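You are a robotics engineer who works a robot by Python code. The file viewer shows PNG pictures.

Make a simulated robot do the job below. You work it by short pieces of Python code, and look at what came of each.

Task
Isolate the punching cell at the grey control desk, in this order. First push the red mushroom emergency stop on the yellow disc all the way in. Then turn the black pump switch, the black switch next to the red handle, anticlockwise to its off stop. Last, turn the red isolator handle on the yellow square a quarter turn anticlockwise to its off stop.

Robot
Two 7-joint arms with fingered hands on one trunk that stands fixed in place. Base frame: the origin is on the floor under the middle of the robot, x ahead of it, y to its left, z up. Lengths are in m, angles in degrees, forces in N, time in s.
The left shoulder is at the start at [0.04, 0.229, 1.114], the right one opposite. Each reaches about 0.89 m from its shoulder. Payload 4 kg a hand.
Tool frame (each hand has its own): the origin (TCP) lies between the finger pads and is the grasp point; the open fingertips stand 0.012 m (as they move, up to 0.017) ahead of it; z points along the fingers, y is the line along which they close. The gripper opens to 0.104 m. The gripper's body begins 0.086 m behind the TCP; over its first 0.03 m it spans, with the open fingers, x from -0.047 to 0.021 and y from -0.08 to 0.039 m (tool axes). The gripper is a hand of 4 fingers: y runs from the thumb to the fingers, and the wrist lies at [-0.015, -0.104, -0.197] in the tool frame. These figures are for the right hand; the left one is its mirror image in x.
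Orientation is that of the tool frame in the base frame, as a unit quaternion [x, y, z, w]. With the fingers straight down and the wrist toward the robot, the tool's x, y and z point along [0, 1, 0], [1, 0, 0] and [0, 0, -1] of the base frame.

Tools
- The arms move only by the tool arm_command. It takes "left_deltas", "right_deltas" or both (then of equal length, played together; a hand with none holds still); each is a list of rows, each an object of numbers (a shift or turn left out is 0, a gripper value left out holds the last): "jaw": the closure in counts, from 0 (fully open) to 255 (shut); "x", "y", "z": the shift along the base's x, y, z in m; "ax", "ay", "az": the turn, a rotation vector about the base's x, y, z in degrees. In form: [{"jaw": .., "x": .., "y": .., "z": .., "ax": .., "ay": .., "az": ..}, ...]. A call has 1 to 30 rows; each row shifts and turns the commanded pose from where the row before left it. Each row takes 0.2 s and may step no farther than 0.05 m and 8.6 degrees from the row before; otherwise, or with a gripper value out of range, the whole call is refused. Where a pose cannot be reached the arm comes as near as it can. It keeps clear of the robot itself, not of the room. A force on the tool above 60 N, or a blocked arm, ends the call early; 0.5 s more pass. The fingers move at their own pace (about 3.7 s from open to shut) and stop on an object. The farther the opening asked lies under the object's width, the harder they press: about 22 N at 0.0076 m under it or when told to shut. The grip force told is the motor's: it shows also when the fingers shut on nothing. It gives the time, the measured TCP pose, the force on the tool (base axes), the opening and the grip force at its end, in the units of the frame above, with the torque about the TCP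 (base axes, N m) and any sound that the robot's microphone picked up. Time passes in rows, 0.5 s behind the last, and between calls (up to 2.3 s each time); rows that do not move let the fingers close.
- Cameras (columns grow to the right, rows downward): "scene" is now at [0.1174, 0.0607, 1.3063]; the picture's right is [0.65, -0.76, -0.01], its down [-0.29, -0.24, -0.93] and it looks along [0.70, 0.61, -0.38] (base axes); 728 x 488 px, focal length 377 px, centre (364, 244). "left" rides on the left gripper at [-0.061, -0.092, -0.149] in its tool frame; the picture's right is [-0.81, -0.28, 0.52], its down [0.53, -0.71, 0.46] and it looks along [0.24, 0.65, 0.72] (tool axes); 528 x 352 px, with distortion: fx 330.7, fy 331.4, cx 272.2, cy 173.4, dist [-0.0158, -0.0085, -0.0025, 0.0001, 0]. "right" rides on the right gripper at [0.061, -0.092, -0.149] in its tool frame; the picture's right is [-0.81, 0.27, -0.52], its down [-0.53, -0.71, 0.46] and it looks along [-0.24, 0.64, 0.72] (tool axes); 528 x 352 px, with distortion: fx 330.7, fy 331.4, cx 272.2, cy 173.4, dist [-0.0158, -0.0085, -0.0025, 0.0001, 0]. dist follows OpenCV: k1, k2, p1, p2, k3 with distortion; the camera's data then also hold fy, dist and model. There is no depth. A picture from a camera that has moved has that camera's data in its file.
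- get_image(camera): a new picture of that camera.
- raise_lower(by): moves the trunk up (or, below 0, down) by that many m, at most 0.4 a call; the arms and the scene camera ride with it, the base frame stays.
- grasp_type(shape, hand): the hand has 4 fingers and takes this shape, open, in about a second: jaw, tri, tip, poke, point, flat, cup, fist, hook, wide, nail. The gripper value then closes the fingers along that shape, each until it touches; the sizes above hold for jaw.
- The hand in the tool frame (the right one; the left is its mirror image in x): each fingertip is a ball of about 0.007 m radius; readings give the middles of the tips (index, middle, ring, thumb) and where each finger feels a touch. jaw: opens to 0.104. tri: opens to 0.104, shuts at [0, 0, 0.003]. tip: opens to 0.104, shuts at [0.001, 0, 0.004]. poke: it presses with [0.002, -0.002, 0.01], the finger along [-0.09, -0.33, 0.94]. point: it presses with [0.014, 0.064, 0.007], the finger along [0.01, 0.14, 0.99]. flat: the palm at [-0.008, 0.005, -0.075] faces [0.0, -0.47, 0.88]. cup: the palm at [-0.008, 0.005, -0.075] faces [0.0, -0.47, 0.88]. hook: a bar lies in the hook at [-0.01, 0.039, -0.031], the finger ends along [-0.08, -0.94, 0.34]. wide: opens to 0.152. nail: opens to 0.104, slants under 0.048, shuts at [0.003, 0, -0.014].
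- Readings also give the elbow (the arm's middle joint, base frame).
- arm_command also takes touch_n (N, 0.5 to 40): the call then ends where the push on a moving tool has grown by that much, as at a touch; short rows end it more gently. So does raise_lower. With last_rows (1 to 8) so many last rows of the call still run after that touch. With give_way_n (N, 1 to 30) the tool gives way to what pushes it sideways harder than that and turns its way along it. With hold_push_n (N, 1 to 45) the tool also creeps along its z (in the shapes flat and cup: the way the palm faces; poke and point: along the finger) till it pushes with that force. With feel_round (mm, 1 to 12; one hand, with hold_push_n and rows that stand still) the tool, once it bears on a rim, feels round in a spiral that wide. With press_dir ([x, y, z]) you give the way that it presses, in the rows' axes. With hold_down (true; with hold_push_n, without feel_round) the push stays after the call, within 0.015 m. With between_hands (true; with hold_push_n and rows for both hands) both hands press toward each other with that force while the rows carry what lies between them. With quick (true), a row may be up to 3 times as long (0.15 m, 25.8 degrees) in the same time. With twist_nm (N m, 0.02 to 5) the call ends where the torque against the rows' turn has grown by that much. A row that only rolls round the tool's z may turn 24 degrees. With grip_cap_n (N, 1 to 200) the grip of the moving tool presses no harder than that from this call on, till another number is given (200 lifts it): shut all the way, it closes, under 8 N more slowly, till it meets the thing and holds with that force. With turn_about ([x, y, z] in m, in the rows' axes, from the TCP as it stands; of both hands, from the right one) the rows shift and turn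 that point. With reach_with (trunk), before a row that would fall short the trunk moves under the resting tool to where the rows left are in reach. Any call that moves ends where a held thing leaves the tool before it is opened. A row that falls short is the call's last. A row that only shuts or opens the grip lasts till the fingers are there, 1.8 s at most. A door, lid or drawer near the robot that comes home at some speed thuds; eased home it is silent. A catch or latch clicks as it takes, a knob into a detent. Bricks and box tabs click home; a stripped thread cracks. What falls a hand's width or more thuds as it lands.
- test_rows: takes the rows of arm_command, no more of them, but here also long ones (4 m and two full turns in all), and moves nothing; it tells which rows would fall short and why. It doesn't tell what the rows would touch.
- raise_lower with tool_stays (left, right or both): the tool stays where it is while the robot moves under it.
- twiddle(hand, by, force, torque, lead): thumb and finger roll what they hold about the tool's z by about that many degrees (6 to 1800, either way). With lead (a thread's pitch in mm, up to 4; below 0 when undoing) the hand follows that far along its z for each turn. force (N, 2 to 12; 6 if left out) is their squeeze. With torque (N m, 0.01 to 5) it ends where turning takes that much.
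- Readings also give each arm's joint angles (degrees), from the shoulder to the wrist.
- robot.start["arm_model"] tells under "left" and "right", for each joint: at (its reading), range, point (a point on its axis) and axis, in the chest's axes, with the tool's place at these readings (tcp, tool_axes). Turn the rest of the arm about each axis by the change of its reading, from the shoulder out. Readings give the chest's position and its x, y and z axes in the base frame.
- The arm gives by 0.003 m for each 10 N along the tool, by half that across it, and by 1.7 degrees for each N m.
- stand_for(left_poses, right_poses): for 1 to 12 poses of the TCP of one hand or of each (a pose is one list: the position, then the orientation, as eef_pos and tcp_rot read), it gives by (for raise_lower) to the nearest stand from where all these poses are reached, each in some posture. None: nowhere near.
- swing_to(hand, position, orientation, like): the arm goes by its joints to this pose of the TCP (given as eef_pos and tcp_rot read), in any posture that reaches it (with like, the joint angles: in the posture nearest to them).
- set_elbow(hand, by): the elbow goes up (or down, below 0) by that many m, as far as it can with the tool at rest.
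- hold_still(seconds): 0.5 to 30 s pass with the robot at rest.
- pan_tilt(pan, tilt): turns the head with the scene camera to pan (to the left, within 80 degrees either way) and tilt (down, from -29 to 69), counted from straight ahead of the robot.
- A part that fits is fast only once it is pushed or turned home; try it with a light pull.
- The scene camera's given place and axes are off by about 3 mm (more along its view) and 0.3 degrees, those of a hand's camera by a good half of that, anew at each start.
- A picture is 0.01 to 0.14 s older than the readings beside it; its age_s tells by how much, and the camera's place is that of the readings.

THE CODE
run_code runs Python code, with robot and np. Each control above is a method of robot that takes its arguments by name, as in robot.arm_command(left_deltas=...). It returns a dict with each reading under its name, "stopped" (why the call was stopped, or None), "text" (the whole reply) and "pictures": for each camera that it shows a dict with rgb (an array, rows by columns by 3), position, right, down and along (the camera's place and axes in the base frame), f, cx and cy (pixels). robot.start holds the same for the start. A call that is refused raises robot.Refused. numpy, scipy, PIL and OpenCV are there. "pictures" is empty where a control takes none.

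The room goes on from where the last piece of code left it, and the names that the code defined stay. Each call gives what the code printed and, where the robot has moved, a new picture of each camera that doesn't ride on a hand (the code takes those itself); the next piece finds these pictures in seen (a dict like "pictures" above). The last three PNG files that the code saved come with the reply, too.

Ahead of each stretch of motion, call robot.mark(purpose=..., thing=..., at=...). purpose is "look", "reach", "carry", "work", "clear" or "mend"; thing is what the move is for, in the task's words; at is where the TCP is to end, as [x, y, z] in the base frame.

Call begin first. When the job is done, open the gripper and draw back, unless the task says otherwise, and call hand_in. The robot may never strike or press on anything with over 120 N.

Request:
begin()

```text
The code runs in /workdir/runs/start0.
t: 0.0
left_eef_pos: [0.2669, 0.3654, 1.2412]
left_tcp_rot: [0.707, 0.707, -0.002, -0.001]
left_force: [-0.5, -0.3, 0.3]
left_torque: [-0.02, 0.02, -0.01]
left_grip_width: 0.1034
left_grasp_force: 0.1
left_shape: jaw
left_fingertips: [[-0.0058, 0.0579, 0.0029], [0.011, 0.0589, 0.0038], [0.0276, 0.0598, 0.0001], [0.0006, -0.0584, 0.0022]]
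left_joint angles: [48.3, 124.2, 5.6, 121.8, 127.6, -86.1, 28.9]
left_elbow: [-0.0866, 0.5094, 1.2688]
right_eef_pos: [0.3777, 0.0648, 1.2421]
right_tcp_rot: [0.707, 0.707, 0.0, 0.001]
right_force: [-1.2, 0.4, -0.4]
right_torque: [0.02, 0.0, -0.01]
right_grip_width: 0.1036
right_grasp_force: 0.1
right_shape: jaw
right_fingertips: [[0.0052, 0.0581, 0.0026], [-0.0112, 0.0587, 0.0045], [-0.0278, 0.059, 0.0001], [0.0006, -0.0585, 0.0021]]
right_joint angles: [140.7, 10.3, -83.1, 97.5, -76.1, 97.3, -91.2]
right_elbow: [0.2534, -0.2656, 1.3822]
trunk travel left (down, up): [-0.319, 0.188]
chest position: [0.0139, 0.0006, 1.1136]
chest axes: [[0.9999, 0.0, -0.0132], [0.0, 1.0, 0.0], [0.0132, 0.0, 0.9999]]
head pan, tilt: [40.8, 21.7]
at 0 s; pictures: scene
```

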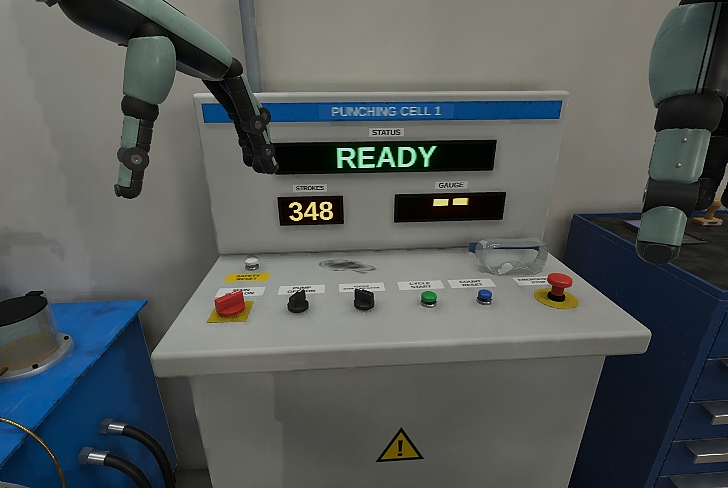

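```python
import json
from PIL import Image
s=robot.start
print(s.keys())
print(s['arm_model'])
for k,v in s['pictures'].items():
    print(k,{a:b for a,b in v.items() if a!='rgb'})
P={}
for c in ['scene','left','right']:
    r=robot.get_image(camera=c)
    p=r['pictures'][c]; P[c]=p
    print(c,{a:b for a,b in p.items() if a!='rgb'})
im=Image.fromarray(P['scene']['rgb']).crop((150,220,660,380)).resize((1530,480),Image.LANCZOS); im.save('s.png')
Image.fromarray(P['left']['rgb']).resize((1056,704),Image.LANCZOS).save('l.png')
Image.fromarray(P['right']['rgb']).resize((1056,704),Image.LANCZOS).save('r.png')
```

```text
dict_keys(['stopped', 'text', 't', 'left_eef_pos', 'left_tcp_rot', 'left_force', 'left_torque', 'left_grip_width', 'left_grasp_force', 'left_shape', 'left_fingertips', 'left_joint angles', 'left_elbow', 'right_eef_pos', 'right_tcp_rot', 'right_force', 'right_torque', 'right_grip_width', 'right_grasp_force', 'right_shape', 'right_fingertips', 'right_joint angles', 'right_elbow', 'trunk travel left (down, up)', 'chest position', 'chest axes', 'head pan, tilt', 'pictures', 'arm_model'])
{'left': {'at': [48.29, 124.22, 5.63, 121.8, 127.57, -86.11, 28.87], 'range': [[-66.0, 170.0], [-23.0, 147.0], [-147.0, 147.0], [2.0, 144.0], [-164.0, 164.0], [-115.0, 115.0], [-172.0, 172.0]], 'point': [[0.0254, 0.1579, 0.0007], [0.0254, 0.2289, 0.0007], [-0.0185, 0.3143, 0.0388], [-0.103, 0.5121, 0.1522], [-0.0312, 0.4838, 0.2241], [0.1246, 0.3803, 0.3291], [0.1588, 0.3803, 0.2861]], 'axis': [[0.0, -1.0, 0.0], [0.6555, 0.0, 0.7552], [0.4247, -0.8269, -0.3686], [0.6858, 0.5597, -0.4653], [-0.7261, 0.4826, -0.4897], [-0.3789, -0.8752, -0.3007], [-0.6216, 0.0, 0.7833]], 'slides': [False, False, False, False, False, False, False], 'tcp': [0.2339, 0.3653, 0.1346], 'tool_axes': [[0.0007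, 1.0, 0.0006], [0.9997, -0.0007, 0.0251], [0.0251, 0.0006, -0.9997]]}, 'right': {'at': [140.7, 10.29, -83.11, 97.48, -76.07, 97.34, -91.17], 'range': [[-66.0, 170.0], [-23.0, 147.0], [-147.0, 147.0], [2.0, 144.0], [-164.0, 164.0], [-115.0, 115.0], [-172.0, 172.0]], 'point': [[0.0254, -0.158, 0.0007], [0.0254, -0.2289, 0.0007], [0.0887, -0.2474, 0.0802], [0.2371, -0.2608, 0.2723], [0.2493, -0.1622, 0.3076], [0.2357, 0.0506, 0.3315], [0.27, 0.0505, 0.2885]], 'axis': [[0.0, -1.0, 0.0], [0.7821, 0.0, -0.6232], [0.6131, -0.1786, 0.7695], [-0.7898, -0.118, 0.6019], [-0.0633, 0.9917, 0.1115], [-0.7823, 0.0201, -0.6226], [0.6227, -0.0012, -0.7824]], 'slides': [False, False, False, False, False, False, False], 'tcp': [0.3453, 0.0653, 0.1371], 'tool_axes': [[0.0005, 1.0, -0.0011], [0.9997, -0.0005, 0.0264], [0.0264, -0.0011, -0.9996]]}}
scene {'position': array([0.1174, 0.0607, 1.3063]), 'right': array([ 0.6539, -0.7565, -0.0086]), 'down': array([-0.2922, -0.2421, -0.9252]), 'along': array([ 0.6978,  0.6075, -0.3794]), 'f': 377.0, 'cx': 364.0, 'cy': 244.0, 'age_s': 0.071}
right {'position': array([0.2853, 0.1261, 1.3893]), 'right': array([ 0.2743, -0.8097,  0.5188]), 'down': array([-0.7131, -0.5331, -0.4551]), 'along': array([ 0.6451, -0.2451, -0.7237]), 'f': 330.7, 'cx': 272.2, 'cy': 173.4, 'fy': 331.4, 'dist': array([-0.0158, -0.0085, -0.0025,  0.0001,  0.    ]), 'model': 'radial', 'age_s': 0.091}
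left {'position': array([0.175 , 0.3029, 1.3897]), 'right': array([-0.2767, -0.809 , -0.5186]), 'down': array([-0.7133,  0.5346, -0.4533]), 'along': array([ 0.6439,  0.2444, -0.725 ]), 'f': 330.7, 'cx': 272.2, 'cy': 173.4, 'fy': 331.4, 'dist': array([-0.0158, -0.0085, -0.0025,  0.0001,  0.    ]), 'model': 'radial', 'age_s': 0.097}
scene {'position': array([0.1174, 0.0607, 1.3063]), 'right': array([ 0.6539, -0.7565, -0.0086]), 'down': array([-0.2922, -0.2421, -0.9252]), 'along': array([ 0.6978,  0.6075, -0.3794]), 'f': 377.0, 'cx': 364.0, 'cy': 244.0, 'age_s': 0.071}
left {'position': array([0.175 , 0.3029, 1.3897]), 'right': array([-0.2767, -0.809 , -0.5186]), 'down': array([-0.7133,  0.5346, -0.4533]), 'along': array([ 0.6439,  0.2444, -0.725 ]), 'f': 330.7, 'cx': 272.2, 'cy': 173.4, 'fy': 331.4, 'dist': array([-0.0158, -0.0085, -0.0025,  0.0001,  0.    ]), 'model': 'radial', 'age_s': 0.097}
right {'position': array([0.2853, 0.1261, 1.3893]), 'right': array([ 0.2743, -0.8097,  0.5188]), 'down': array([-0.7131, -0.5331, -0.4551]), 'along': array([ 0.6451, -0.2451, -0.7237]), 'f': 330.7, 'cx': 272.2, 'cy': 173.4, 'fy': 331.4, 'dist': array([-0.0158, -0.0085, -0.0025,  0.0001,  0.    ]), 'model': 'radial', 'age_s': 0.091}
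at 0 s; pictures: s.png, l.png, r.png
```

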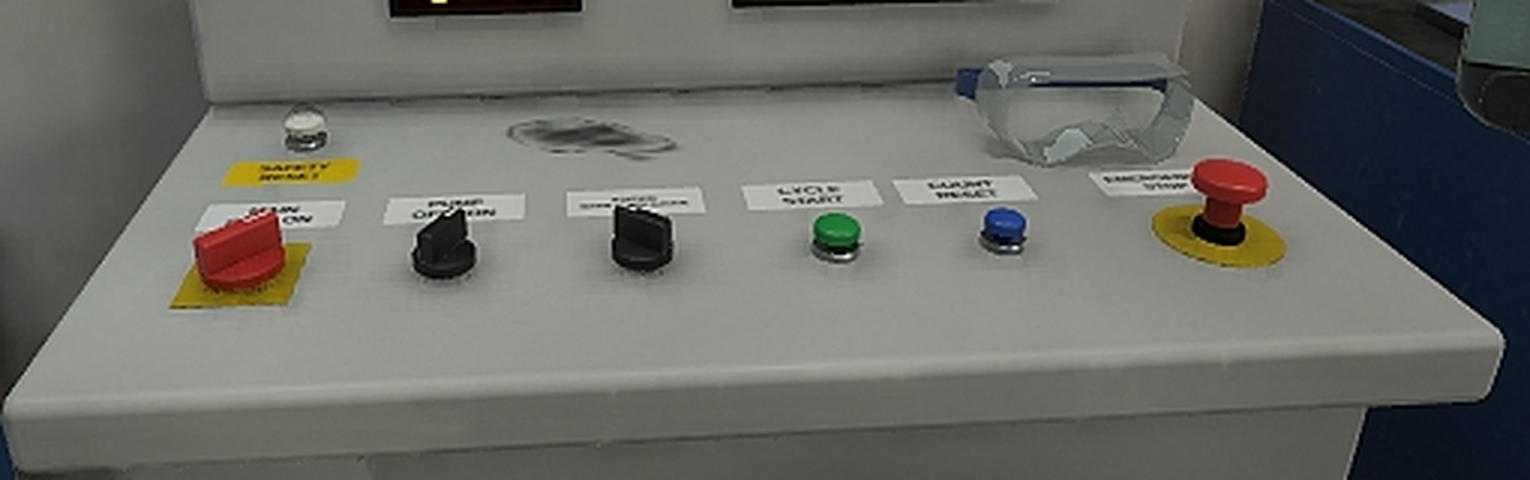

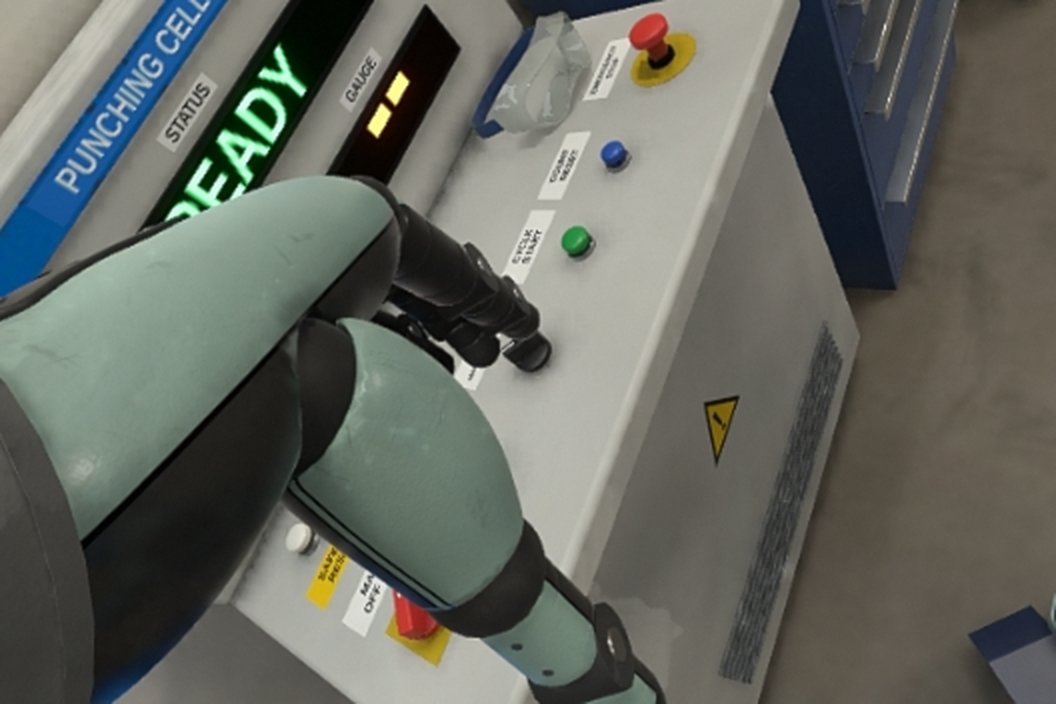

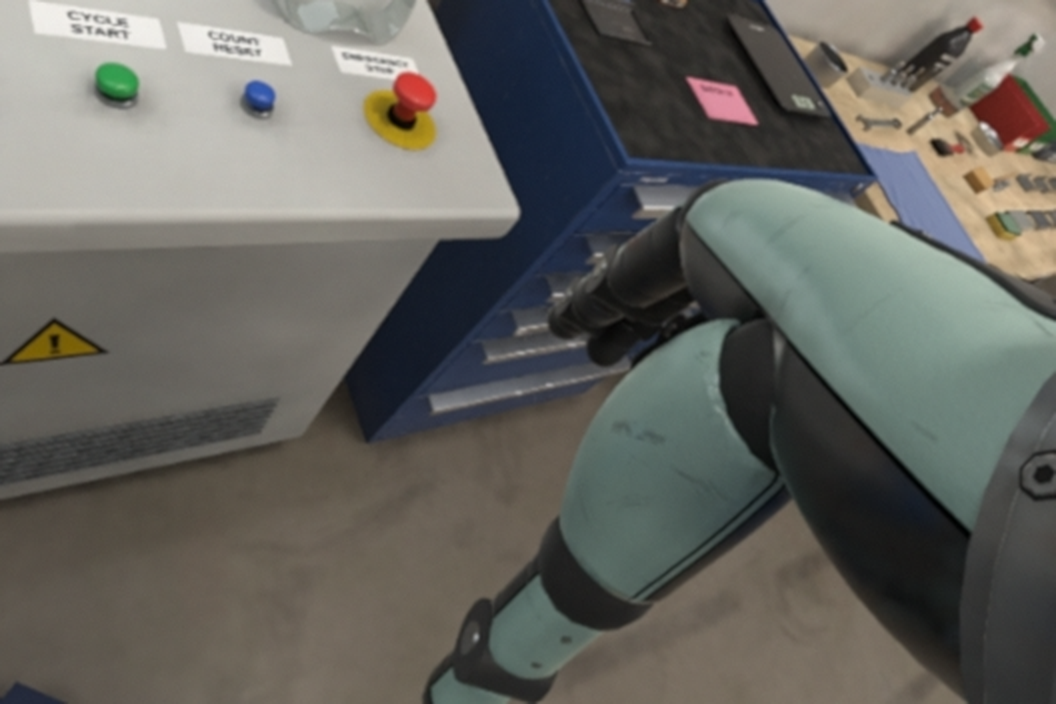

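```python
import cv2
from scipy.spatial.transform import Rotation as R
np.set_printoptions(precision=4,suppress=True)
def ray(p,u,v):
    if 'dist' in p:
        K=np.array([[p['f'],0,p['cx']],[0,p['fy'],p['cy']],[0,0,1]])
        x,y=cv2.undistortPoints(np.array([[[u,v]]],float),K,np.array(p['dist']))[0,0]
    else:
        x,y=(u-p['cx'])/p['f'],(v-p['cy'])/p['f']
    d=np.array(p['along'])+x*np.array(p['right'])+y*np.array(p['down'])
    return np.array(p['position']),d/np.linalg.norm(d)
def proj(p,X):
    d=np.array(X,float)-p['position']
    c=np.array([d@p['right'],d@p['down'],d@p['along']])
    if 'dist' in p:
        K=np.array([[p['f'],0,p['cx']],[0,p['fy'],p['cy']],[0,0,1]])
        return cv2.projectPoints(c[None],np.zeros(3),np.zeros(3),K,np.array(p['dist']))[0][0,0]
    return np.array([p['cx']+p['f']*c[0]/c[2],p['cy']+p['f']*c[1]/c[2]])
def tri(obs):
    A=np.zeros((3,3));b=np.zeros(3)
    for p,u,v in obs:
        o,d=ray(p,u,v);M=np.eye(3)-np.outer(d,d);A+=M;b+=M@o
    X=np.linalg.solve(A,b)
    return X,[np.round(proj(p,X)-[u,v],1) for p,u,v in obs]
def crop(p,box,k,name=None,grid=True):
    from PIL import ImageDraw
    im=Image.fromarray(p['rgb']).crop(box).resize(((box[2]-box[0])*k,(box[3]-box[1])*k),Image.BICUBIC)
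    if grid:
        d=ImageDraw.Draw(im)
        for u in range((box[0]//10+1)*10,box[2],10):
            x=(u-box[0]+.5)*k; d.line([x,0,x,6],fill='cyan'); d.text((x-8,7),str(u),fill='cyan')
        for v in range((box[1]//10+1)*10,box[3],10):
            y=(v-box[1]+.5)*k; d.line([0,y,6,y],fill='cyan'); d.text((8,y-5),str(v),fill='cyan')
    if name: im.save(name)
    return im
S,L,Rr=P['scene'],P['left'],P['right']
def sc(x,y): return (S,x/3+150-.5+1/6,y/3+220-.5+1/6)
def lc(x,y): return (L,x/2-.25,y/2-.25)
def rc(x,y): return (Rr,x/2-.25,y/2-.25)
for n,o in dict(estop=[sc(1230,176),lc(648,27),rc(414,90)],green=[sc(837,226),lc(575,239),rc(117,78)],blue=[sc(1005,220),lc(613,151),rc(259,93)],
   disc=[sc(1219,236),lc(662,60),rc(400,120)],white=[sc(305,123),lc(298,538)],ysq=[sc(170,308),lc(437,666)],corner=[sc(1503,338),rc(519,211)],
   tri=[(S,401,428),lc(739,396),rc(55,318)],lab1=[sc(884,207),lc(555,210),rc(166,48)],lab2=[sc(1037,201),lc(590,131),rc(291,65)]).items():
    print(n,*tri(o))
crop(S,(195,265,395,335),7,'a.png')
crop(S,(500,255,600,325),10,'b.png')
```

```text
estop [0.8505 0.2029 0.9678] [array([-1.2, -0.8]), array([0.4, 1.1]), array([1.6, 0.3])]
green [0.6733 0.3828 0.9406] [array([-0.5,  0.1]), array([ 0. , -0.2]), array([0.4, 0.1])]
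blue [0.7495 0.305  0.9411] [array([-0.7, -0.3]), array([0.2, 0.3]), array([1. , 0.3])]
disc [0.8612 0.2037 0.9175] [array([-1.1, -0.4]), array([0.2, 0.5]), array([1.2, 0.3])]
white [0.5434 0.7795 0.9411] [array([-0.6,  0.3]), array([-0. , -0.7])]
ysq [0.361  0.6469 0.9251] [array([-0.2,  0.1]), array([ 0. , -0.2])]
corner [0.8716 0.0462 0.9019] [array([-1.4,  0. ]), array([0.9, 0.2])]
tri [0.5488 0.3447 0.7389] [array([ 2.5, -3.3]), array([-5.5, -1.2]), array([-1.2,  9.5])]
lab1 [0.7531 0.3926 0.9186] [array([-0.4, -0.6]), array([0.3, 0.6]), array([1.1, 0.4])]
lab2 [0.8315 0.3149 0.9182] [array([-0.3, -0.8]), array([0.4, 0.9]), array([1. , 0.2])]
at 0 s; pictures: a.png, b.png
```

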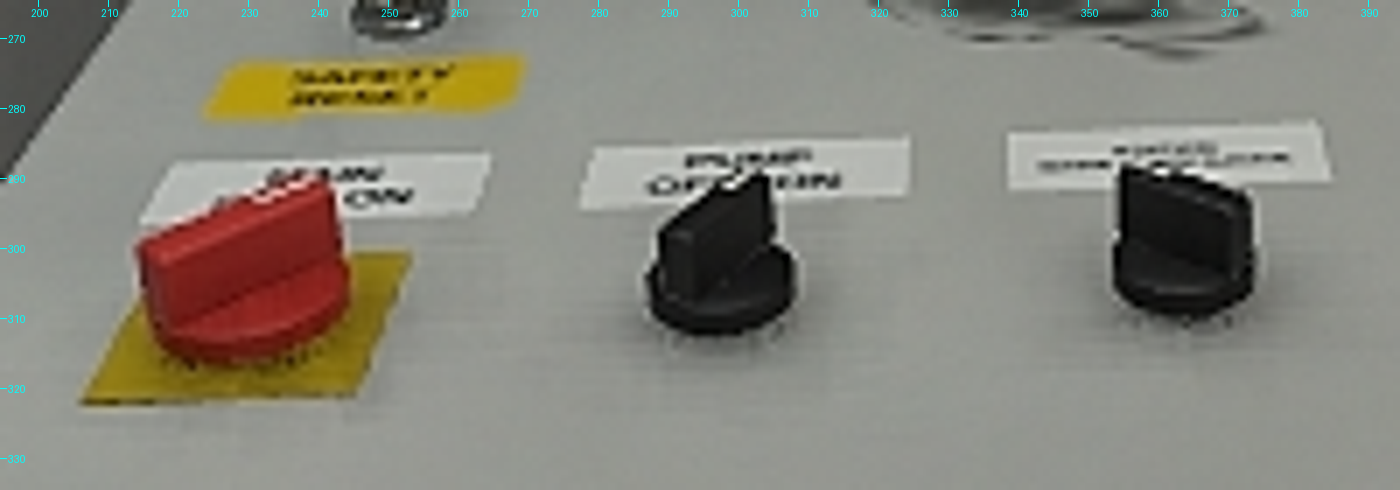

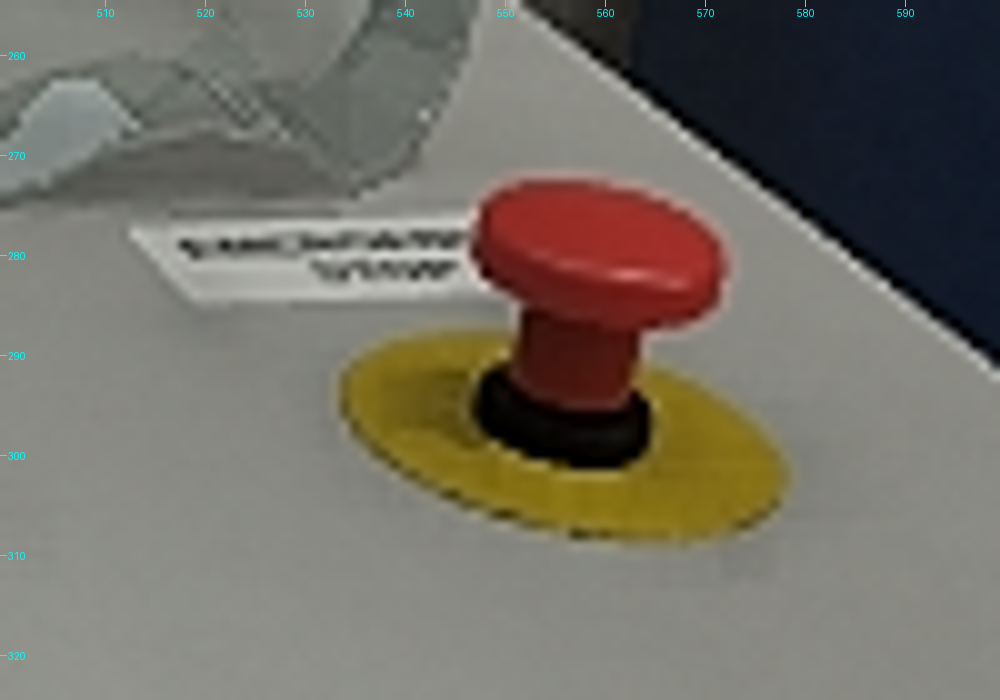

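```python
def onz(p,u,v,z):
    o,d=ray(p,u,v); return o+d*(z-o[2])/d[2]
def projN(p,X):
    d=X-p['position']
    c=np.stack([d@p['right'],d@p['down'],d@p['along']],-1)
    x=c[...,0]/c[...,2];y=c[...,1]/c[...,2]
    if 'dist' in p:
        k1,k2,p1,p2,k3=p['dist'];r2=x*x+y*y;f=1+k1*r2+k2*r2*r2
        x,y=x*f+2*p1*x*y+p2*(r2+2*x*x),y*f+p1*(r2+2*y*y)+2*p2*x*y
    return np.stack([p['cx']+p['f']*x,p['cy']+p.get('fy',p['f'])*y],-1)
e1=np.array([1,-1,0])/2**.5; e2=np.array([1,1,0])/2**.5
def ortho(p,c,w,h,res):
    a=np.arange(-w/2,w/2,res);b=np.arange(h/2,-h/2,-res)
    X=np.array(c)+a[None,:,None]*e1+b[:,None,None]*e2
    uv=projN(p,X).astype(np.float32)
    return cv2.remap(p['rgb'],uv[...,0],uv[...,1],cv2.INTER_CUBIC)
c=[0.66,0.46,0.918]
ims=[ortho(p,c,.95,.36,.0008) for p in (S,L,Rr)]
Image.fromarray(np.vstack(ims)).save('a.png')
for n,u,v in [('ysq FL',206,322),('ysq FR',245.3,321),('ysq BR',253.3,300.7),('disc',555.8,298)]:
    print(n,onz(S,u,v,.919))
crop(L,(170,275,240,345),12,'b.png')
crop(L,(235,150,305,200),12,'c.png')
```

```text
ysq FL [0.3655 0.6578 0.919 ]
ysq FR [0.4133 0.6059 0.919 ]
ysq BR [0.464  0.6561 0.919 ]
disc [0.859  0.2017 0.919 ]
at 0 s; pictures: a.png, b.png, c.png
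```

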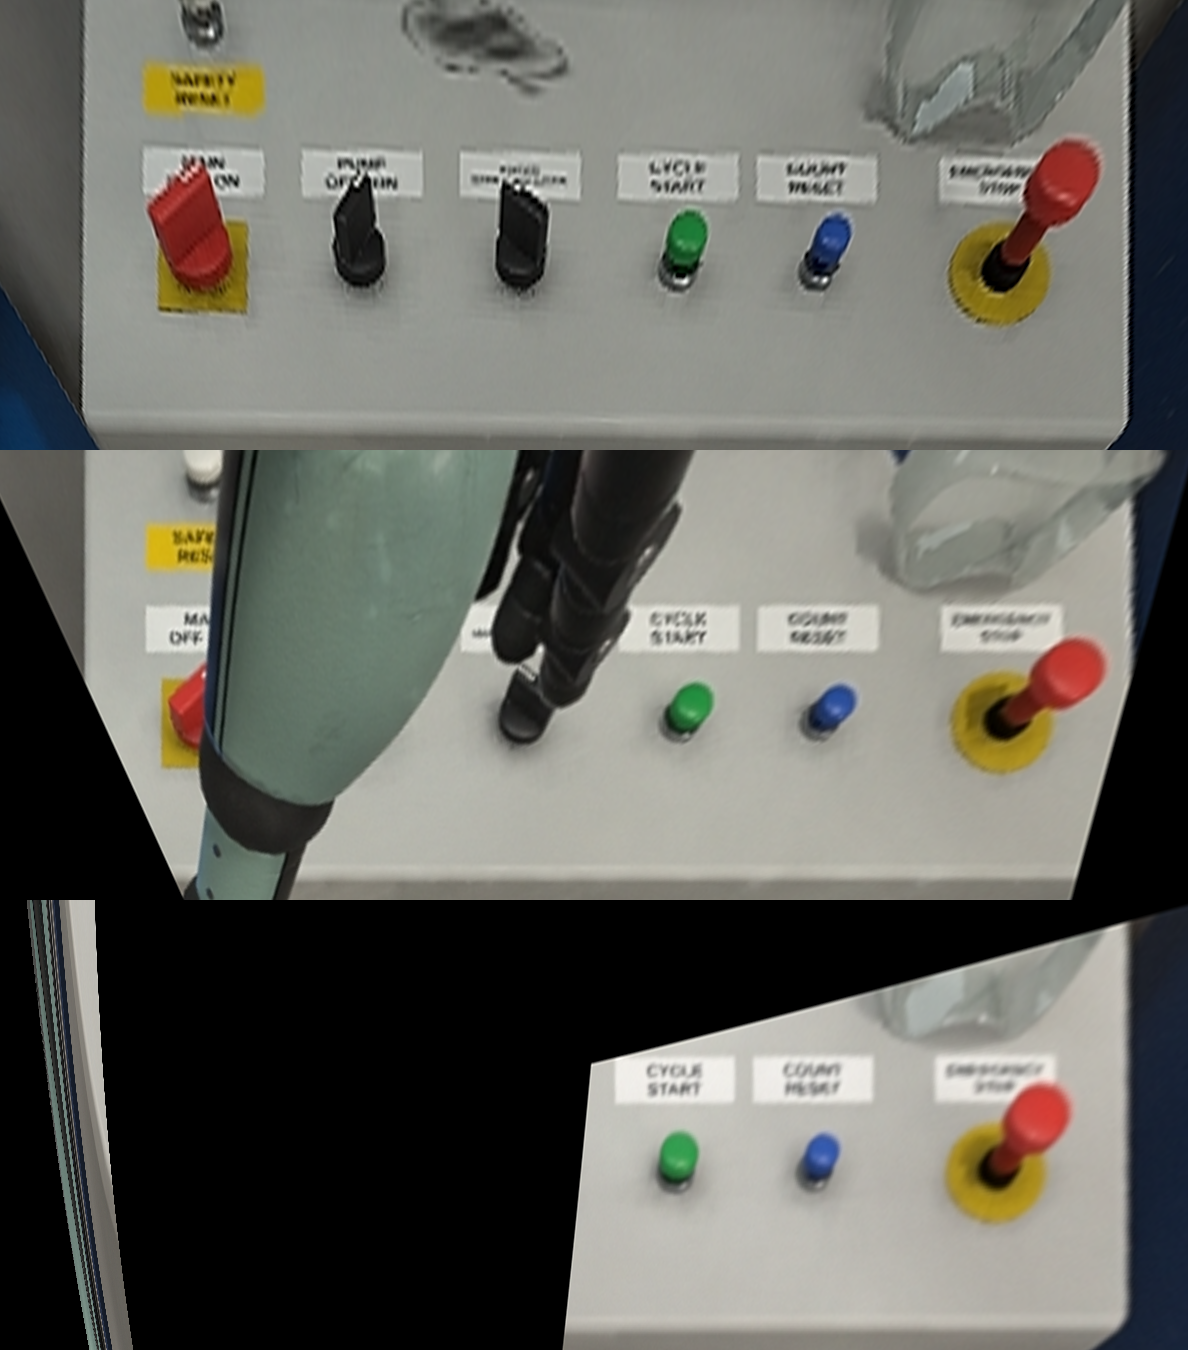

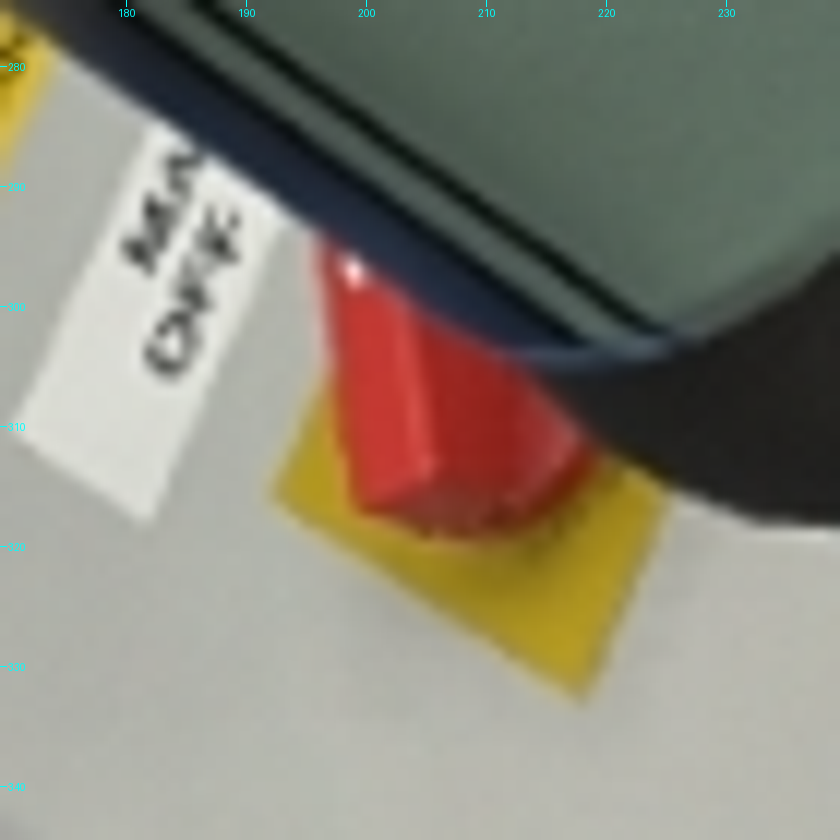

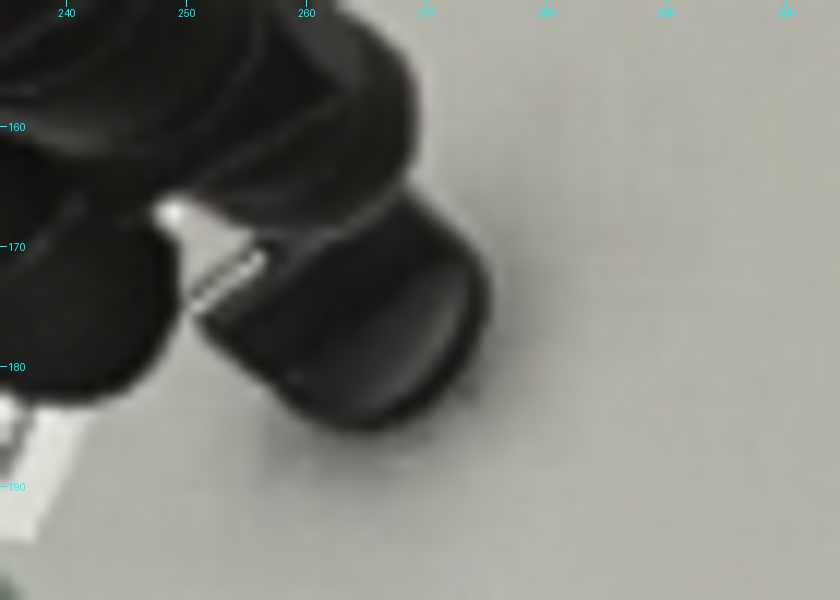

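```python
R0=R.from_matrix(np.array([[0,1,0],[1,0,0],[0,0,-1]]).T)
def ori(yaw,tilt=0,roll=0):
    # yaw: heading of tool y; tilt: fingers lean forward
    return R.from_euler('z',yaw,degrees=True)*R.from_euler('y',-tilt,degrees=True)*R.from_euler('x',roll,degrees=True)*R0
def row(p0,r0,p1,r1,jaw=None):
    d=np.array(p1)-np.array(p0); a=(r1*r0.inv()).as_rotvec(degrees=True)
    o=dict(x=d[0],y=d[1],z=d[2],ax=a[0],ay=a[1],az=a[2])
    o={k:float(v) for k,v in o.items()}
    if jaw is not None:o['jaw']=float(jaw)
    return o
def chain(ps): return [row(*ps[i],*ps[i+1]) for i in range(len(ps)-1)]
p0=np.array(s['left_eef_pos']);r0=R.from_quat(s['left_tcp_rot'])
E=np.array([.856,.202,.965]);PU=np.array([.502,.563,.945]);MA=np.array([.413,.652,.947])
up=np.array([0,0,1.])
print(ori(0,25).as_matrix())
for tilt in (20,25,30,35):
    o=ori(0,tilt)
    t=robot.test_rows(left_deltas=chain([(p0,r0),(E+.06*up,o),(E-.02*up,o)]))
    print(tilt,t['text'])
o=ori(0,30)
for nm,ya,yb in [('neg',-75,-90),('pos',105,90)]:
    ps=[(p0,r0),(E+.06*up,o),(PU+.08*up,ori(ya)),(PU,ori(ya)),(PU,ori(ya+70)),(PU+.06*up,ori(ya+70)),(MA+.06*up,ori(yb)),(MA,ori(yb)),(MA,ori(yb+100))]
    print(nm,robot.test_rows(left_deltas=chain(ps))['text'])
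```

```text
[[ 0.      0.9063  0.4226]
 [ 1.      0.      0.    ]
 [ 0.      0.4226 -0.9063]]
20 left hand would fall short: row 1, 2 (row 1: joint 1, 2 at its end (1 is at the shoulder); short by 0.105 m and 3.0 degrees; another posture of the arm reaches the last pose; with reach_with the robot looks for a place from which the rows are in reach)
left fingertips at the last pose, as now bent (base frame): [[0.909, 0.196, 0.962], [0.911, 0.213, 0.961], [0.91, 0.23, 0.965], [0.799, 0.202, 0.922]]
25 left hand would fall short: row 1, 2 (row 1: joint 1, 2 at its end (1 is at the shoulder); short by 0.094 m and 4.0 degrees; another posture of the arm reaches the last pose; with reach_with the robot looks for a place from which the rows are in reach)
left fingertips at the last pose, as now bent (base frame): [[0.908, 0.196, 0.967], [0.909, 0.213, 0.966], [0.908, 0.23, 0.97], [0.801, 0.202, 0.918]]
30 left hand would fall short: row 1, 2 (row 1: joint 1, 2 at its end (1 is at the shoulder); short by 0.085 m and 4.0 degrees; another posture of the arm reaches the last pose; with reach_with the robot looks for a place from which the rows are in reach)
left fingertips at the last pose, as now bent (base frame): [[0.905, 0.196, 0.971], [0.907, 0.213, 0.971], [0.906, 0.23, 0.975], [0.804, 0.202, 0.913]]
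35 left hand would fall short: row 1, 2 (row 1: joint 1, 2 at its end (1 is at the shoulder); short by 0.078 m and 4.0 degrees; another posture of the arm reaches the last pose; with reach_with the robot looks for a place from which the rows are in reach)
left fingertips at the last pose, as now bent (base frame): [[0.903, 0.196, 0.976], [0.904, 0.213, 0.975], [0.903, 0.23, 0.979], [0.807, 0.202, 0.909]]
neg left hand would fall short: row 1, 2 (row 1: joint 1, 2 at its end (1 is at the shoulder); short by 0.085 m and 4.0 degrees; another posture of the arm reaches the last pose; with reach_with the robot looks for a place from which the rows are in reach)
left fingertips at the last pose, as now bent (base frame): [[0.469, 0.656, 0.944], [0.467, 0.673, 0.943], [0.465, 0.69, 0.947], [0.353, 0.642, 0.944]]
pos left hand would fall short: row 1, 2 (row 1: joint 1, 2 at its end (1 is at the shoulder); short by 0.085 m and 4.0 degrees; another posture of the arm reaches the last pose; with reach_with the robot looks for a place from which the rows are in reach)
left fingertips at the last pose, as now bent (base frame): [[0.353, 0.648, 0.944], [0.355, 0.631, 0.943], [0.357, 0.614, 0.947], [0.469, 0.662, 0.944]]
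at 0 s; pictures: scene
```

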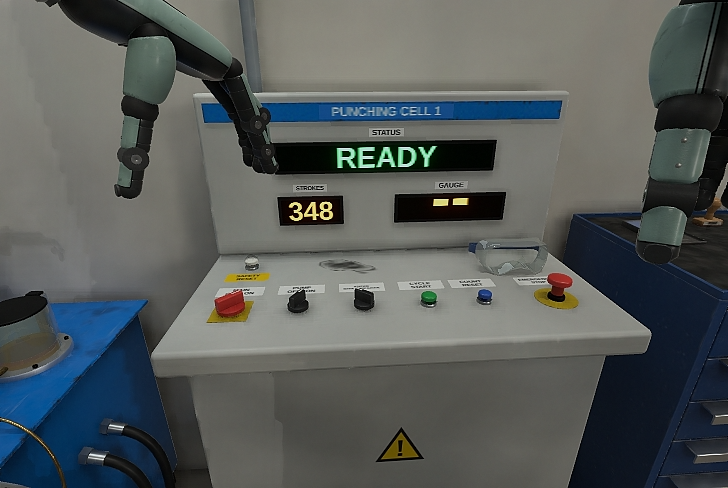

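```python
from scipy.optimize import least_squares
AM=s['arm_model']
def fk(q,hand='left',st=None):
    st=st or s
    m=AM[hand];Rm=np.eye(3);t=np.zeros(3);pts=[]
    for i in range(7):
        p=np.array(m['point'][i]);a=np.array(m['axis'][i]);a=a/np.linalg.norm(a)
        pts.append(Rm@p+t)
        Ri=R.from_rotvec(a*np.radians(q[i]-m['at'][i])).as_matrix()
        t=t+Rm@(p-Ri@p);Rm=Rm@Ri
    C=np.array(st['chest axes']).T;c=np.array(st['chest position'])
    return C@(Rm@np.array(m['tcp'])+t)+c, R.from_matrix(C@Rm@np.array(m['tool_axes']).T), np.array([C@p+c for p in pts])
q0=np.array(s['left_joint angles'])
p,r,pts=fk(q0);print(p,r.as_quat(),pts)
print(fk(s['right_joint angles'],'right'))
lo,hi=np.array(AM['left']['range']).T
def ik(p,r,qs,ez=None,st=None,w=1e-4):
    def f(q):
        a,b,pts=fk(q,st=st)
        e=[*(a-p)*10,*(b*r.inv()).as_rotvec()*3,*(q-qs)*w]
        if ez is not None:e.append((pts[3][2]-ez)*.3)
        return e
    o=least_squares(f,np.clip(qs,lo+2,hi-2),bounds=(lo+1,hi-1))
    a,b,pts=fk(o.x,st=st)
    return o.x,np.linalg.norm(a-p),np.degrees((b*r.inv()).magnitude()),pts
for tilt in (25,30,35):
  for dz in (.07,-.015):
    for qs in ([90,20,-80,40,100,-40,80],[90,20,-80,40,-100,40,-80],[80,10,-40,40,100,-40,30]):
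        q,e,er,pts=ik(E+dz*up,ori(0,tilt),np.array(qs,float))
        print(tilt,dz,q.round(0),round(e,4),round(er,1),pts[3],pts[5])
```

```text
[0.2496 0.3658 1.245 ] [0.7073 0.7069 0.0039 0.0043] [[ 0.0393  0.1585  1.114 ]
 [ 0.0393  0.2295  1.114 ]
 [-0.0041  0.3149  1.1526]
 [-0.087   0.5128  1.267 ]
 [-0.0143  0.4845  1.338 ]
 [ 0.1429  0.381   1.4409]
 [ 0.1765  0.381   1.3975]]
(array([0.361 , 0.066 , 1.2462]), Rotation.from_matrix(array([[-0.0005,  0.9999,  0.0138],
                            [ 1.    ,  0.0005, -0.0009],
                            [-0.0009,  0.0138, -0.9999]])), array([[ 0.0393, -0.1574,  1.114 ],
       [ 0.0393, -0.2283,  1.114 ],
       [ 0.1036, -0.2468,  1.1926],
       [ 0.2546, -0.2603,  1.3827],
       [ 0.2672, -0.1617,  1.4179],
       [ 0.2539,  0.0511,  1.4419],
       [ 0.2876,  0.0511,  1.3985]]))
25 0.07 [ 100.   17. -105.   40.   70.  -34.   40.] 0.0 0.0 [0.3734 0.3043 1.1633] [0.6781 0.2171 1.1696]
25 0.07 [  98.   18.  -99.   40. -113.   36. -141.] 0.0 0.0 [0.3741 0.3056 1.1562] [0.6781 0.217  1.1697]
25 0.07 [ 89.  17. -72.  40.  48. -44.  31.] 0.0 0.0 [0.3773 0.3028 1.1181] [0.6781 0.217  1.1696]
25 -0.015 [  93.   18. -108.   41.   61.  -28.   51.] 0.0 0.0 [0.3764 0.3061 1.124 ] [0.6781 0.2171 1.0846]
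25 -0.015 [  92.   18. -105.   41. -120.   29. -130.] 0.0 0.0 [0.3763 0.307  1.1205] [0.6781 0.217  1.0847]
25 -0.015 [ 81.  17. -70.  41.  40. -38.  36.] 0.0 0.0 [0.3739 0.305  1.0696] [0.6781 0.2171 1.0846]
30 0.07 [ 100.   21. -106.   47.   57.  -31.   54.] 0.0 0.0 [0.3687 0.3238 1.1617] [0.667  0.2171 1.1536]
30 0.07 [  99.   21. -105.   47. -124.   32. -127.] 0.0 0.0 [0.3688 0.3241 1.1599] [0.6671 0.217  1.1537]
30 0.07 [ 85.  20. -67.  47.  37. -43.  37.] 0.0 0.0 [0.3727 0.3199 1.0964] [0.667  0.2171 1.1536]
30 -0.015 [  91.   21. -104.   47.   43.  -28.   64.] 0.0 0.0 [0.372  0.324  1.1133] [0.667  0.2171 1.0686]
30 -0.015 [  92.   20. -107.   47. -136.   27. -113.] 0.0 0.0 [0.3724 0.3225 1.119 ] [0.6671 0.217  1.0687]
30 -0.015 [ 76.  19. -63.  47.  28. -37.  40.] 0.0 0.0 [0.367  0.3166 1.0454] [0.667  0.2171 1.0686]
35 0.07 [  97.   24. -102.   53.   41.  -31.   65.] 0.0 0.0 [0.3654 0.3398 1.1477] [0.6574 0.2171 1.1366]
35 0.07 [  99.   23. -105.   53. -138.   30. -113.] 0.0 0.0 [0.3651 0.3382 1.1548] [0.6574 0.217  1.1367]
35 0.07 [ 80.  21. -61.  53.  27. -41.  41.] 0.0 0.0 [0.3679 0.3287 1.0717] [0.6574 0.2171 1.1366]
35 -0.015 [ 87.  23. -96.  51.  26. -29.  73.] 0.0 0.0 [0.3671 0.3377 1.0925] [0.6574 0.2171 1.0517]
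35 -0.015 [  89.   23. -103.   51. -153.   28. -102.] 0.0 0.0 [0.3683 0.3359 1.104 ] [0.6574 0.217  1.0517]
35 -0.015 [ 70.  19. -55.  51.  17. -36.  43.] 0.0 0.0 [0.3593 0.3197 1.0187] [0.6574 0.2171 1.0516]
at 0 s; pictures: none, as the robot has not moved
```

```python
C0=np.array(s['chest axes']).T;c0=np.array(s['chest position'])
def fk(q,hand='left',st=None):
    st=st or s
    m=AM[hand];Rm=np.eye(3);t=np.zeros(3);pts=[]
    for i in range(7):
        p=np.array(m['point'][i]);a=np.array(m['axis'][i]);a=a/np.linalg.norm(a)
        pts.append(Rm@p+t)
        Ri=R.from_rotvec(a*np.radians(q[i]-m['at'][i])).as_matrix()
        t=t+Rm@(p-Ri@p);Rm=Rm@Ri
    C1=np.array(st['chest axes']).T;C=C1@C0;c=np.array(st['chest position'])+C1@(c0-[0,0,1.114])
    return C@(Rm@np.array(m['tcp'])+t)+c, R.from_matrix(C@Rm@np.array(m['tool_axes']).T), np.array([C@p+c for p in pts])
print(fk(q0)[0],p0)
for u,v in [(220,255),(470,247),(152,352),(651,332)]:
    X=onz(S,u,v,.92);print(X,'a,b',(X-c)@e1,(X-c)@e2)
bp=(onz(S,220,255,.92)-c)@e2
for u,v in [(195,95),(569,92)]:
    o,d=ray(S,u,v);t=(bp-(o-c)@e2)/(d@e2);print('panel top',o+t*d)
print('glasses',tri([sc(1068,145),rc(330,15)]))
qE,e,er,pts=ik(E+.11*up,ori(0,25),np.array([95,20,-90,40,70,-40,40.]))
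print(qE,e)
for t in np.linspace(0,1,11):
    a,b,pts=fk(q0+(qE-q0)*t);print(round(t,1),a,'b',round((a-c)@e2,3),'z',b.apply([0,0,1]),'el',pts[3],'wr',pts[5])
print()
for nm,X,yaws in [('pump',PU,(-75,-45,-10)),('main',MA,(-90,-45,5)),('mainpos',MA,(90,135,180))]:
  for ez in (1.1,1.2):
    q=np.array([80,50,-90,80,90,-40,40.])
    for y in yaws[::-1] if nm!='mainpos' else yaws:
        q,e,er,pts=ik(X,ori(y),q,ez);print(nm,ez,y,q.round(0),round(e,4),pts[3],pts[5])
```

```text
[0.2652 0.3664 1.2413] [0.2669 0.3654 1.2412]
[0.5386 0.913  0.92  ] a,b -0.40617728211740484 0.23446423045977202
[0.9902 0.4507 0.92  ] a,b 0.24010452173586141 0.2268998317429217
[0.2662 0.6426 0.92  ] a,b -0.4076072593675839 -0.14930143359750758
[0.8409 0.0447 0.92  ] a,b 0.4216052766222764 -0.16570343777311242
panel top [0.5414 0.9102 1.2982]
panel top [1.1355 0.3161 1.2967]
glasses (array([0.9367, 0.332 , 0.9155]), [array([0.6, 0.1]), array([-0.6, -0.2])])
[100.8707  20.4779 -93.6025  45.4414  62.9868 -42.2215  38.7506] 5.320285228579473e-07
0.0 [0.2652 0.3664 1.2413] b -0.345 z [-0.0017 -0.0006 -1.    ] el [-0.0711  0.5134  1.2678] wr [0.1611 0.3816 1.4386]
0.1 [0.3206 0.4103 1.2457] b -0.275 z [ 0.1224 -0.2215 -0.9675] el [-0.0377  0.5462  1.2201] wr [0.1925 0.4625 1.4213]
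0.2 [0.3845 0.4483 1.2322] b -0.203 z [ 0.2034 -0.393  -0.8968] el [0.0069 0.5669 1.1766] wr [0.2416 0.5258 1.3857]
0.3 [0.4566 0.4702 1.203 ] b -0.137 z [ 0.2452 -0.51   -0.8245] el [0.0602 0.5748 1.1406] wr [0.3063 0.5631 1.34  ]
0.4 [0.5332 0.4699 1.1638] b -0.083 z [ 0.2566 -0.5756 -0.7765] el [0.1188 0.5697 1.1144] wr [0.3808 0.5705 1.2928]
0.5 [0.6085 0.4468 1.1215] b -0.046 z [ 0.2486 -0.5938 -0.7652] el [0.179  0.552  1.0993] wr [0.4573 0.5489 1.2509]
0.6 [0.677  0.4056 1.0829] b -0.026 z [ 0.2341 -0.5655 -0.7908] el [0.2369 0.5227 1.0959] wr [0.5283 0.5027 1.2188]
0.7 [0.7356 0.3544 1.0537] b -0.021 z [ 0.2286 -0.4884 -0.8421] el [0.2888 0.4832 1.1032] wr [0.5879 0.4393 1.1985]
0.8 [0.7841 0.3009 1.0392] b -0.025 z [ 0.2496 -0.362  -0.8981] el [0.3316 0.4352 1.1196] wr [0.6328 0.3665 1.1903]
0.9 [0.824  0.25   1.0447] b -0.033 z [ 0.3123 -0.193  -0.9302] el [0.3631 0.3809 1.1427] wr [0.6626 0.2909 1.194 ]
1.0 [0.856 0.202 1.075] b -0.044 z [ 0.4226 -0.     -0.9063] el [0.3817 0.3222 1.1697] wr [0.6781 0.2171 1.2096]

pump 1.1 -10 [ 84.  89. -79.  91.  96. -58. -10.] 0.0 [0.0867 0.5744 1.1153] [0.4018 0.5959 1.1422]
pump 1.1 -45 [ 75.  81. -65.  72. 115. -76. -56.] 0.0 [0.135  0.566  1.1026] [0.4388 0.6474 1.1422]
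pump 1.1 -75 [ 81.  69. -67.  53. 116. -99. -87.] 0.0 [0.2015 0.5423 1.0996] [0.4895 0.6676 1.1422]
pump 1.2 -10 [ 108.   89. -102.   91.   96.  -58.  -10.] 0.0 [0.0867 0.5743 1.1165] [0.4018 0.5959 1.1422]
pump 1.2 -45 [ 139.   77. -146.   72.  135.  -65.  -64.] 0.0 [0.1344 0.5622 1.1655] [0.4388 0.6474 1.1422]
pump 1.2 -75 [ 124.   64. -146.   53.  154.  -85. -101.] 0.0 [0.2063 0.5318 1.185 ] [0.4895 0.6676 1.1422]
main 1.1 5 [101. 103. -93.  93.  92. -61.  -6.] 0.0 [0.0053 0.5725 1.1026] [0.3077 0.6579 1.1442]
main 1.1 -45 [106.  91. -99.  66. 122. -83. -71.] 0.0 [0.0785 0.5751 1.115 ] [0.3498 0.7364 1.1442]
main 1.1 -90 [  95.   72.  -89.   36.  119. -114. -118.] 0.0 [0.1904 0.5474 1.124 ] [0.428  0.7563 1.1442]
main 1.2 5 [ 41. 109. -52.  93. 111. -43. -10.] 0.0 [0.0095 0.5633 1.1951] [0.3077 0.6578 1.1442]
main 1.2 -45 [ -4. 106. -16.  66. 151. -71. -84.] 0.0 [0.089  0.5639 1.1962] [0.3498 0.7364 1.1442]
main 1.2 -90 [ -55.  117.   15.   36.  163. -104. -131.] 0.0 [0.2069 0.5323 1.1817] [0.428  0.7563 1.1443]
mainpos 1.1 90 [  88.   90.  -82.  100.   54. -100.   95.] 0.0 [0.0834 0.5747 1.1158] [0.3979 0.5476 1.1442]
mainpos 1.1 135 [ -58.  105.   56.   81.   72. -114.  133.] 0.0 [0.1596 0.5563 1.1567] [0.4761 0.5676 1.1442]
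mainpos 1.1 180 [ -57.  120.   34.   53.  108. -114.  161.] 0.0001 [0.227  0.5187 1.1914] [0.5173 0.6369 1.1442]
mainpos 1.2 90 [  87.   90.  -81.  100.   54. -100.   95.] 0.0 [0.0834 0.5747 1.1158] [0.3979 0.5476 1.1442]
mainpos 1.2 135 [ -39.  113.   24.   81.   85. -104.  136.] 0.0 [0.1664 0.5431 1.2072] [0.4761 0.5675 1.1442]
mainpos 1.2 180 [ -55.  122.   28.   53.  112. -112.  161.] 0.0 [0.2303 0.5143 1.1996] [0.5173 0.6369 1.1442]
at 0 s; pictures: none, as the robot has not moved
```

```python
def show(r):
    global st
    st=r
    print('stopped:',r['stopped'])
    print('\n'.join(l for l in r['text'].split('\n') if not l.startswith('right_')))
oE=ori(0,25)
tgt=E+np.array([-.002,.002,.10])
robot.mark(purpose='reach',thing='red mushroom emergency stop',at=tgt.tolist())
r=robot.grasp_type(shape='poke',hand='left')
r=robot.swing_to(hand='left',position=tgt.tolist(),orientation=oE.as_quat().tolist(),like=qE.tolist())
show(r)
L1=robot.get_image(camera='left')['pictures']['left']
R1=robot.get_image(camera='right')['pictures']['right']
crop(L1,(0,0,528,352),2,'l.png',False);crop(R1,(0,0,528,352),2,'r.png',False)
```

```text
stopped: None
t: 7.0
left_eef_pos: [0.8548, 0.2032, 1.065]
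left_tcp_rot: [0.69, 0.692, 0.15, 0.152]
left_force: [-0.6, -0.4, -0.1]
left_torque: [0.01, -0.01, 0.01]
left_grip_width: 0.0
left_grasp_force: 0.0
left_shape: poke
left_fingertips: [[-0.0027, 0.0002, 0.0031], [0.0095, -0.0042, -0.0463], [0.0251, -0.0069, -0.0547], [-0.0057, -0.0027, -0.0408]]
left_joint angles: [98.3, 22.0, -88.8, 47.9, 58.5, -44.0, 39.3]
left_elbow: [0.3652, 0.3284, 1.1619]
trunk travel left (down, up): [-0.319, 0.188]
chest position: [0.0144, 0.0007, 1.1139]
chest axes: [[0.9999, 0.0, -0.0136], [0.0, 1.0, -0.0001], [0.0136, 0.0001, 0.9999]]
head pan, tilt: [40.8, 21.7]
at 7 s; pictures: scene, l.png, r.png
```

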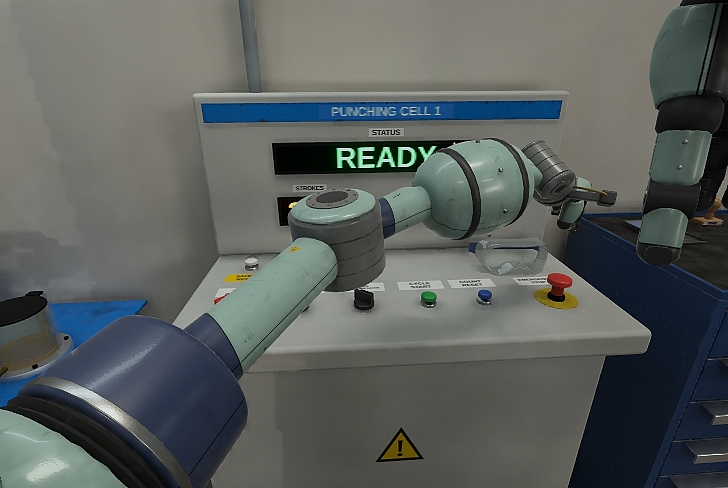

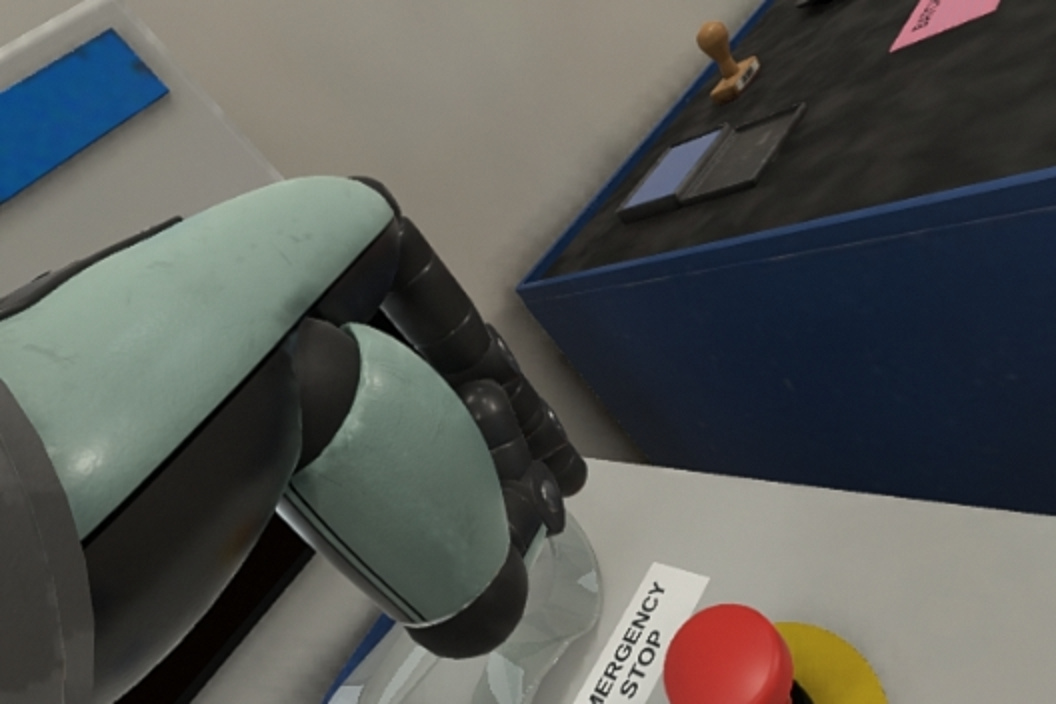

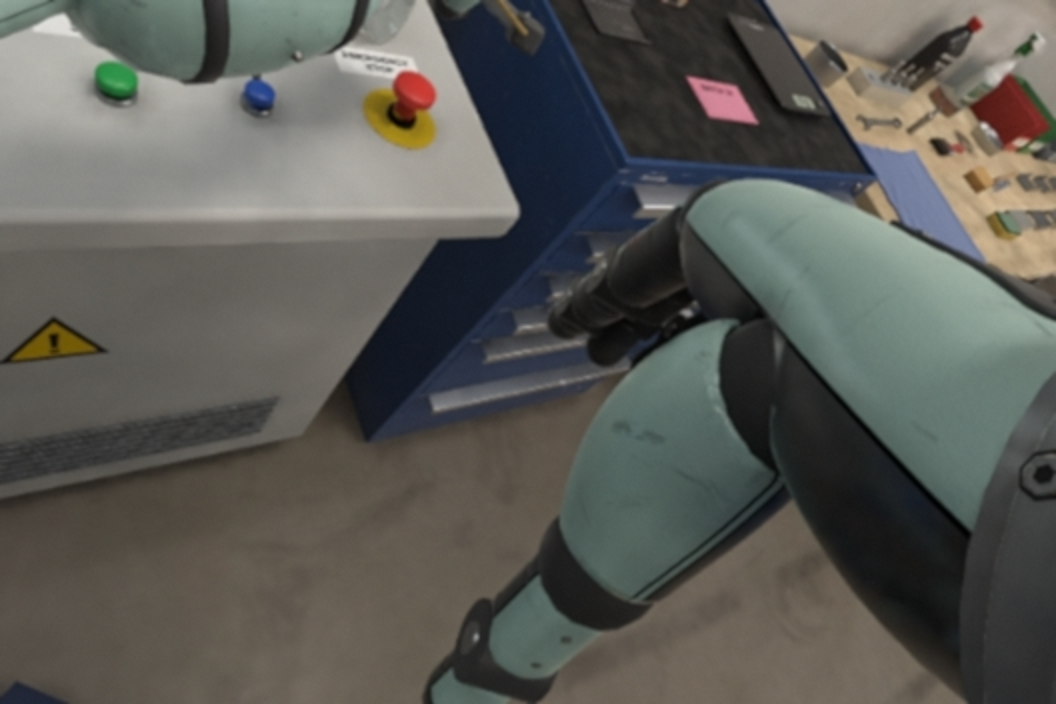

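```python
def h(p,x,y):return (p,x/2-.25,y/2-.25)
print('cap mid',tri([h(L1,728,668),(S,559.5,280),lc(649,30),rc(414,92)]))
print('cap mid LL',tri([h(L1,728,668),lc(649,30)]))
print('cap top',tri([h(L1,722,661),(S,559.7,278),lc(648,27),rc(414,89)]))
print('label',tri([h(L1,654,562),lc(610,42)]),tri([h(L1,710,577),lc(631,38)]))
print(L1['position'])
crop(L,(285,0,365,55),12,'a.png')
crop(L1,(280,270,460,352),6,'b.png')
```

```text
cap mid (array([0.8539, 0.203 , 0.9627]), [array([ 0.5, -0.1]), array([-1. , -0.8]), array([0.2, 0.9]), array([1.3, 0.4])])
cap mid LL (array([0.8519, 0.2026, 0.9658]), [array([-0.4, -0.2]), array([0.2, 0. ])])
cap top (array([0.8534, 0.2032, 0.9668]), [array([0.4, 1. ]), array([-1. , -0.6]), array([-0.,  1.]), array([1.9, 0.4])])
label (array([0.9524, 0.2358, 0.9233]), [array([0.1, 0. ]), array([ 0., -0.])]) (array([0.9317, 0.2127, 0.921 ]), [array([-1.7, -0.7]), array([0.7, 0.1])])
[0.7097 0.1426 1.161 ]
at 7 s; pictures: a.png, b.png
```

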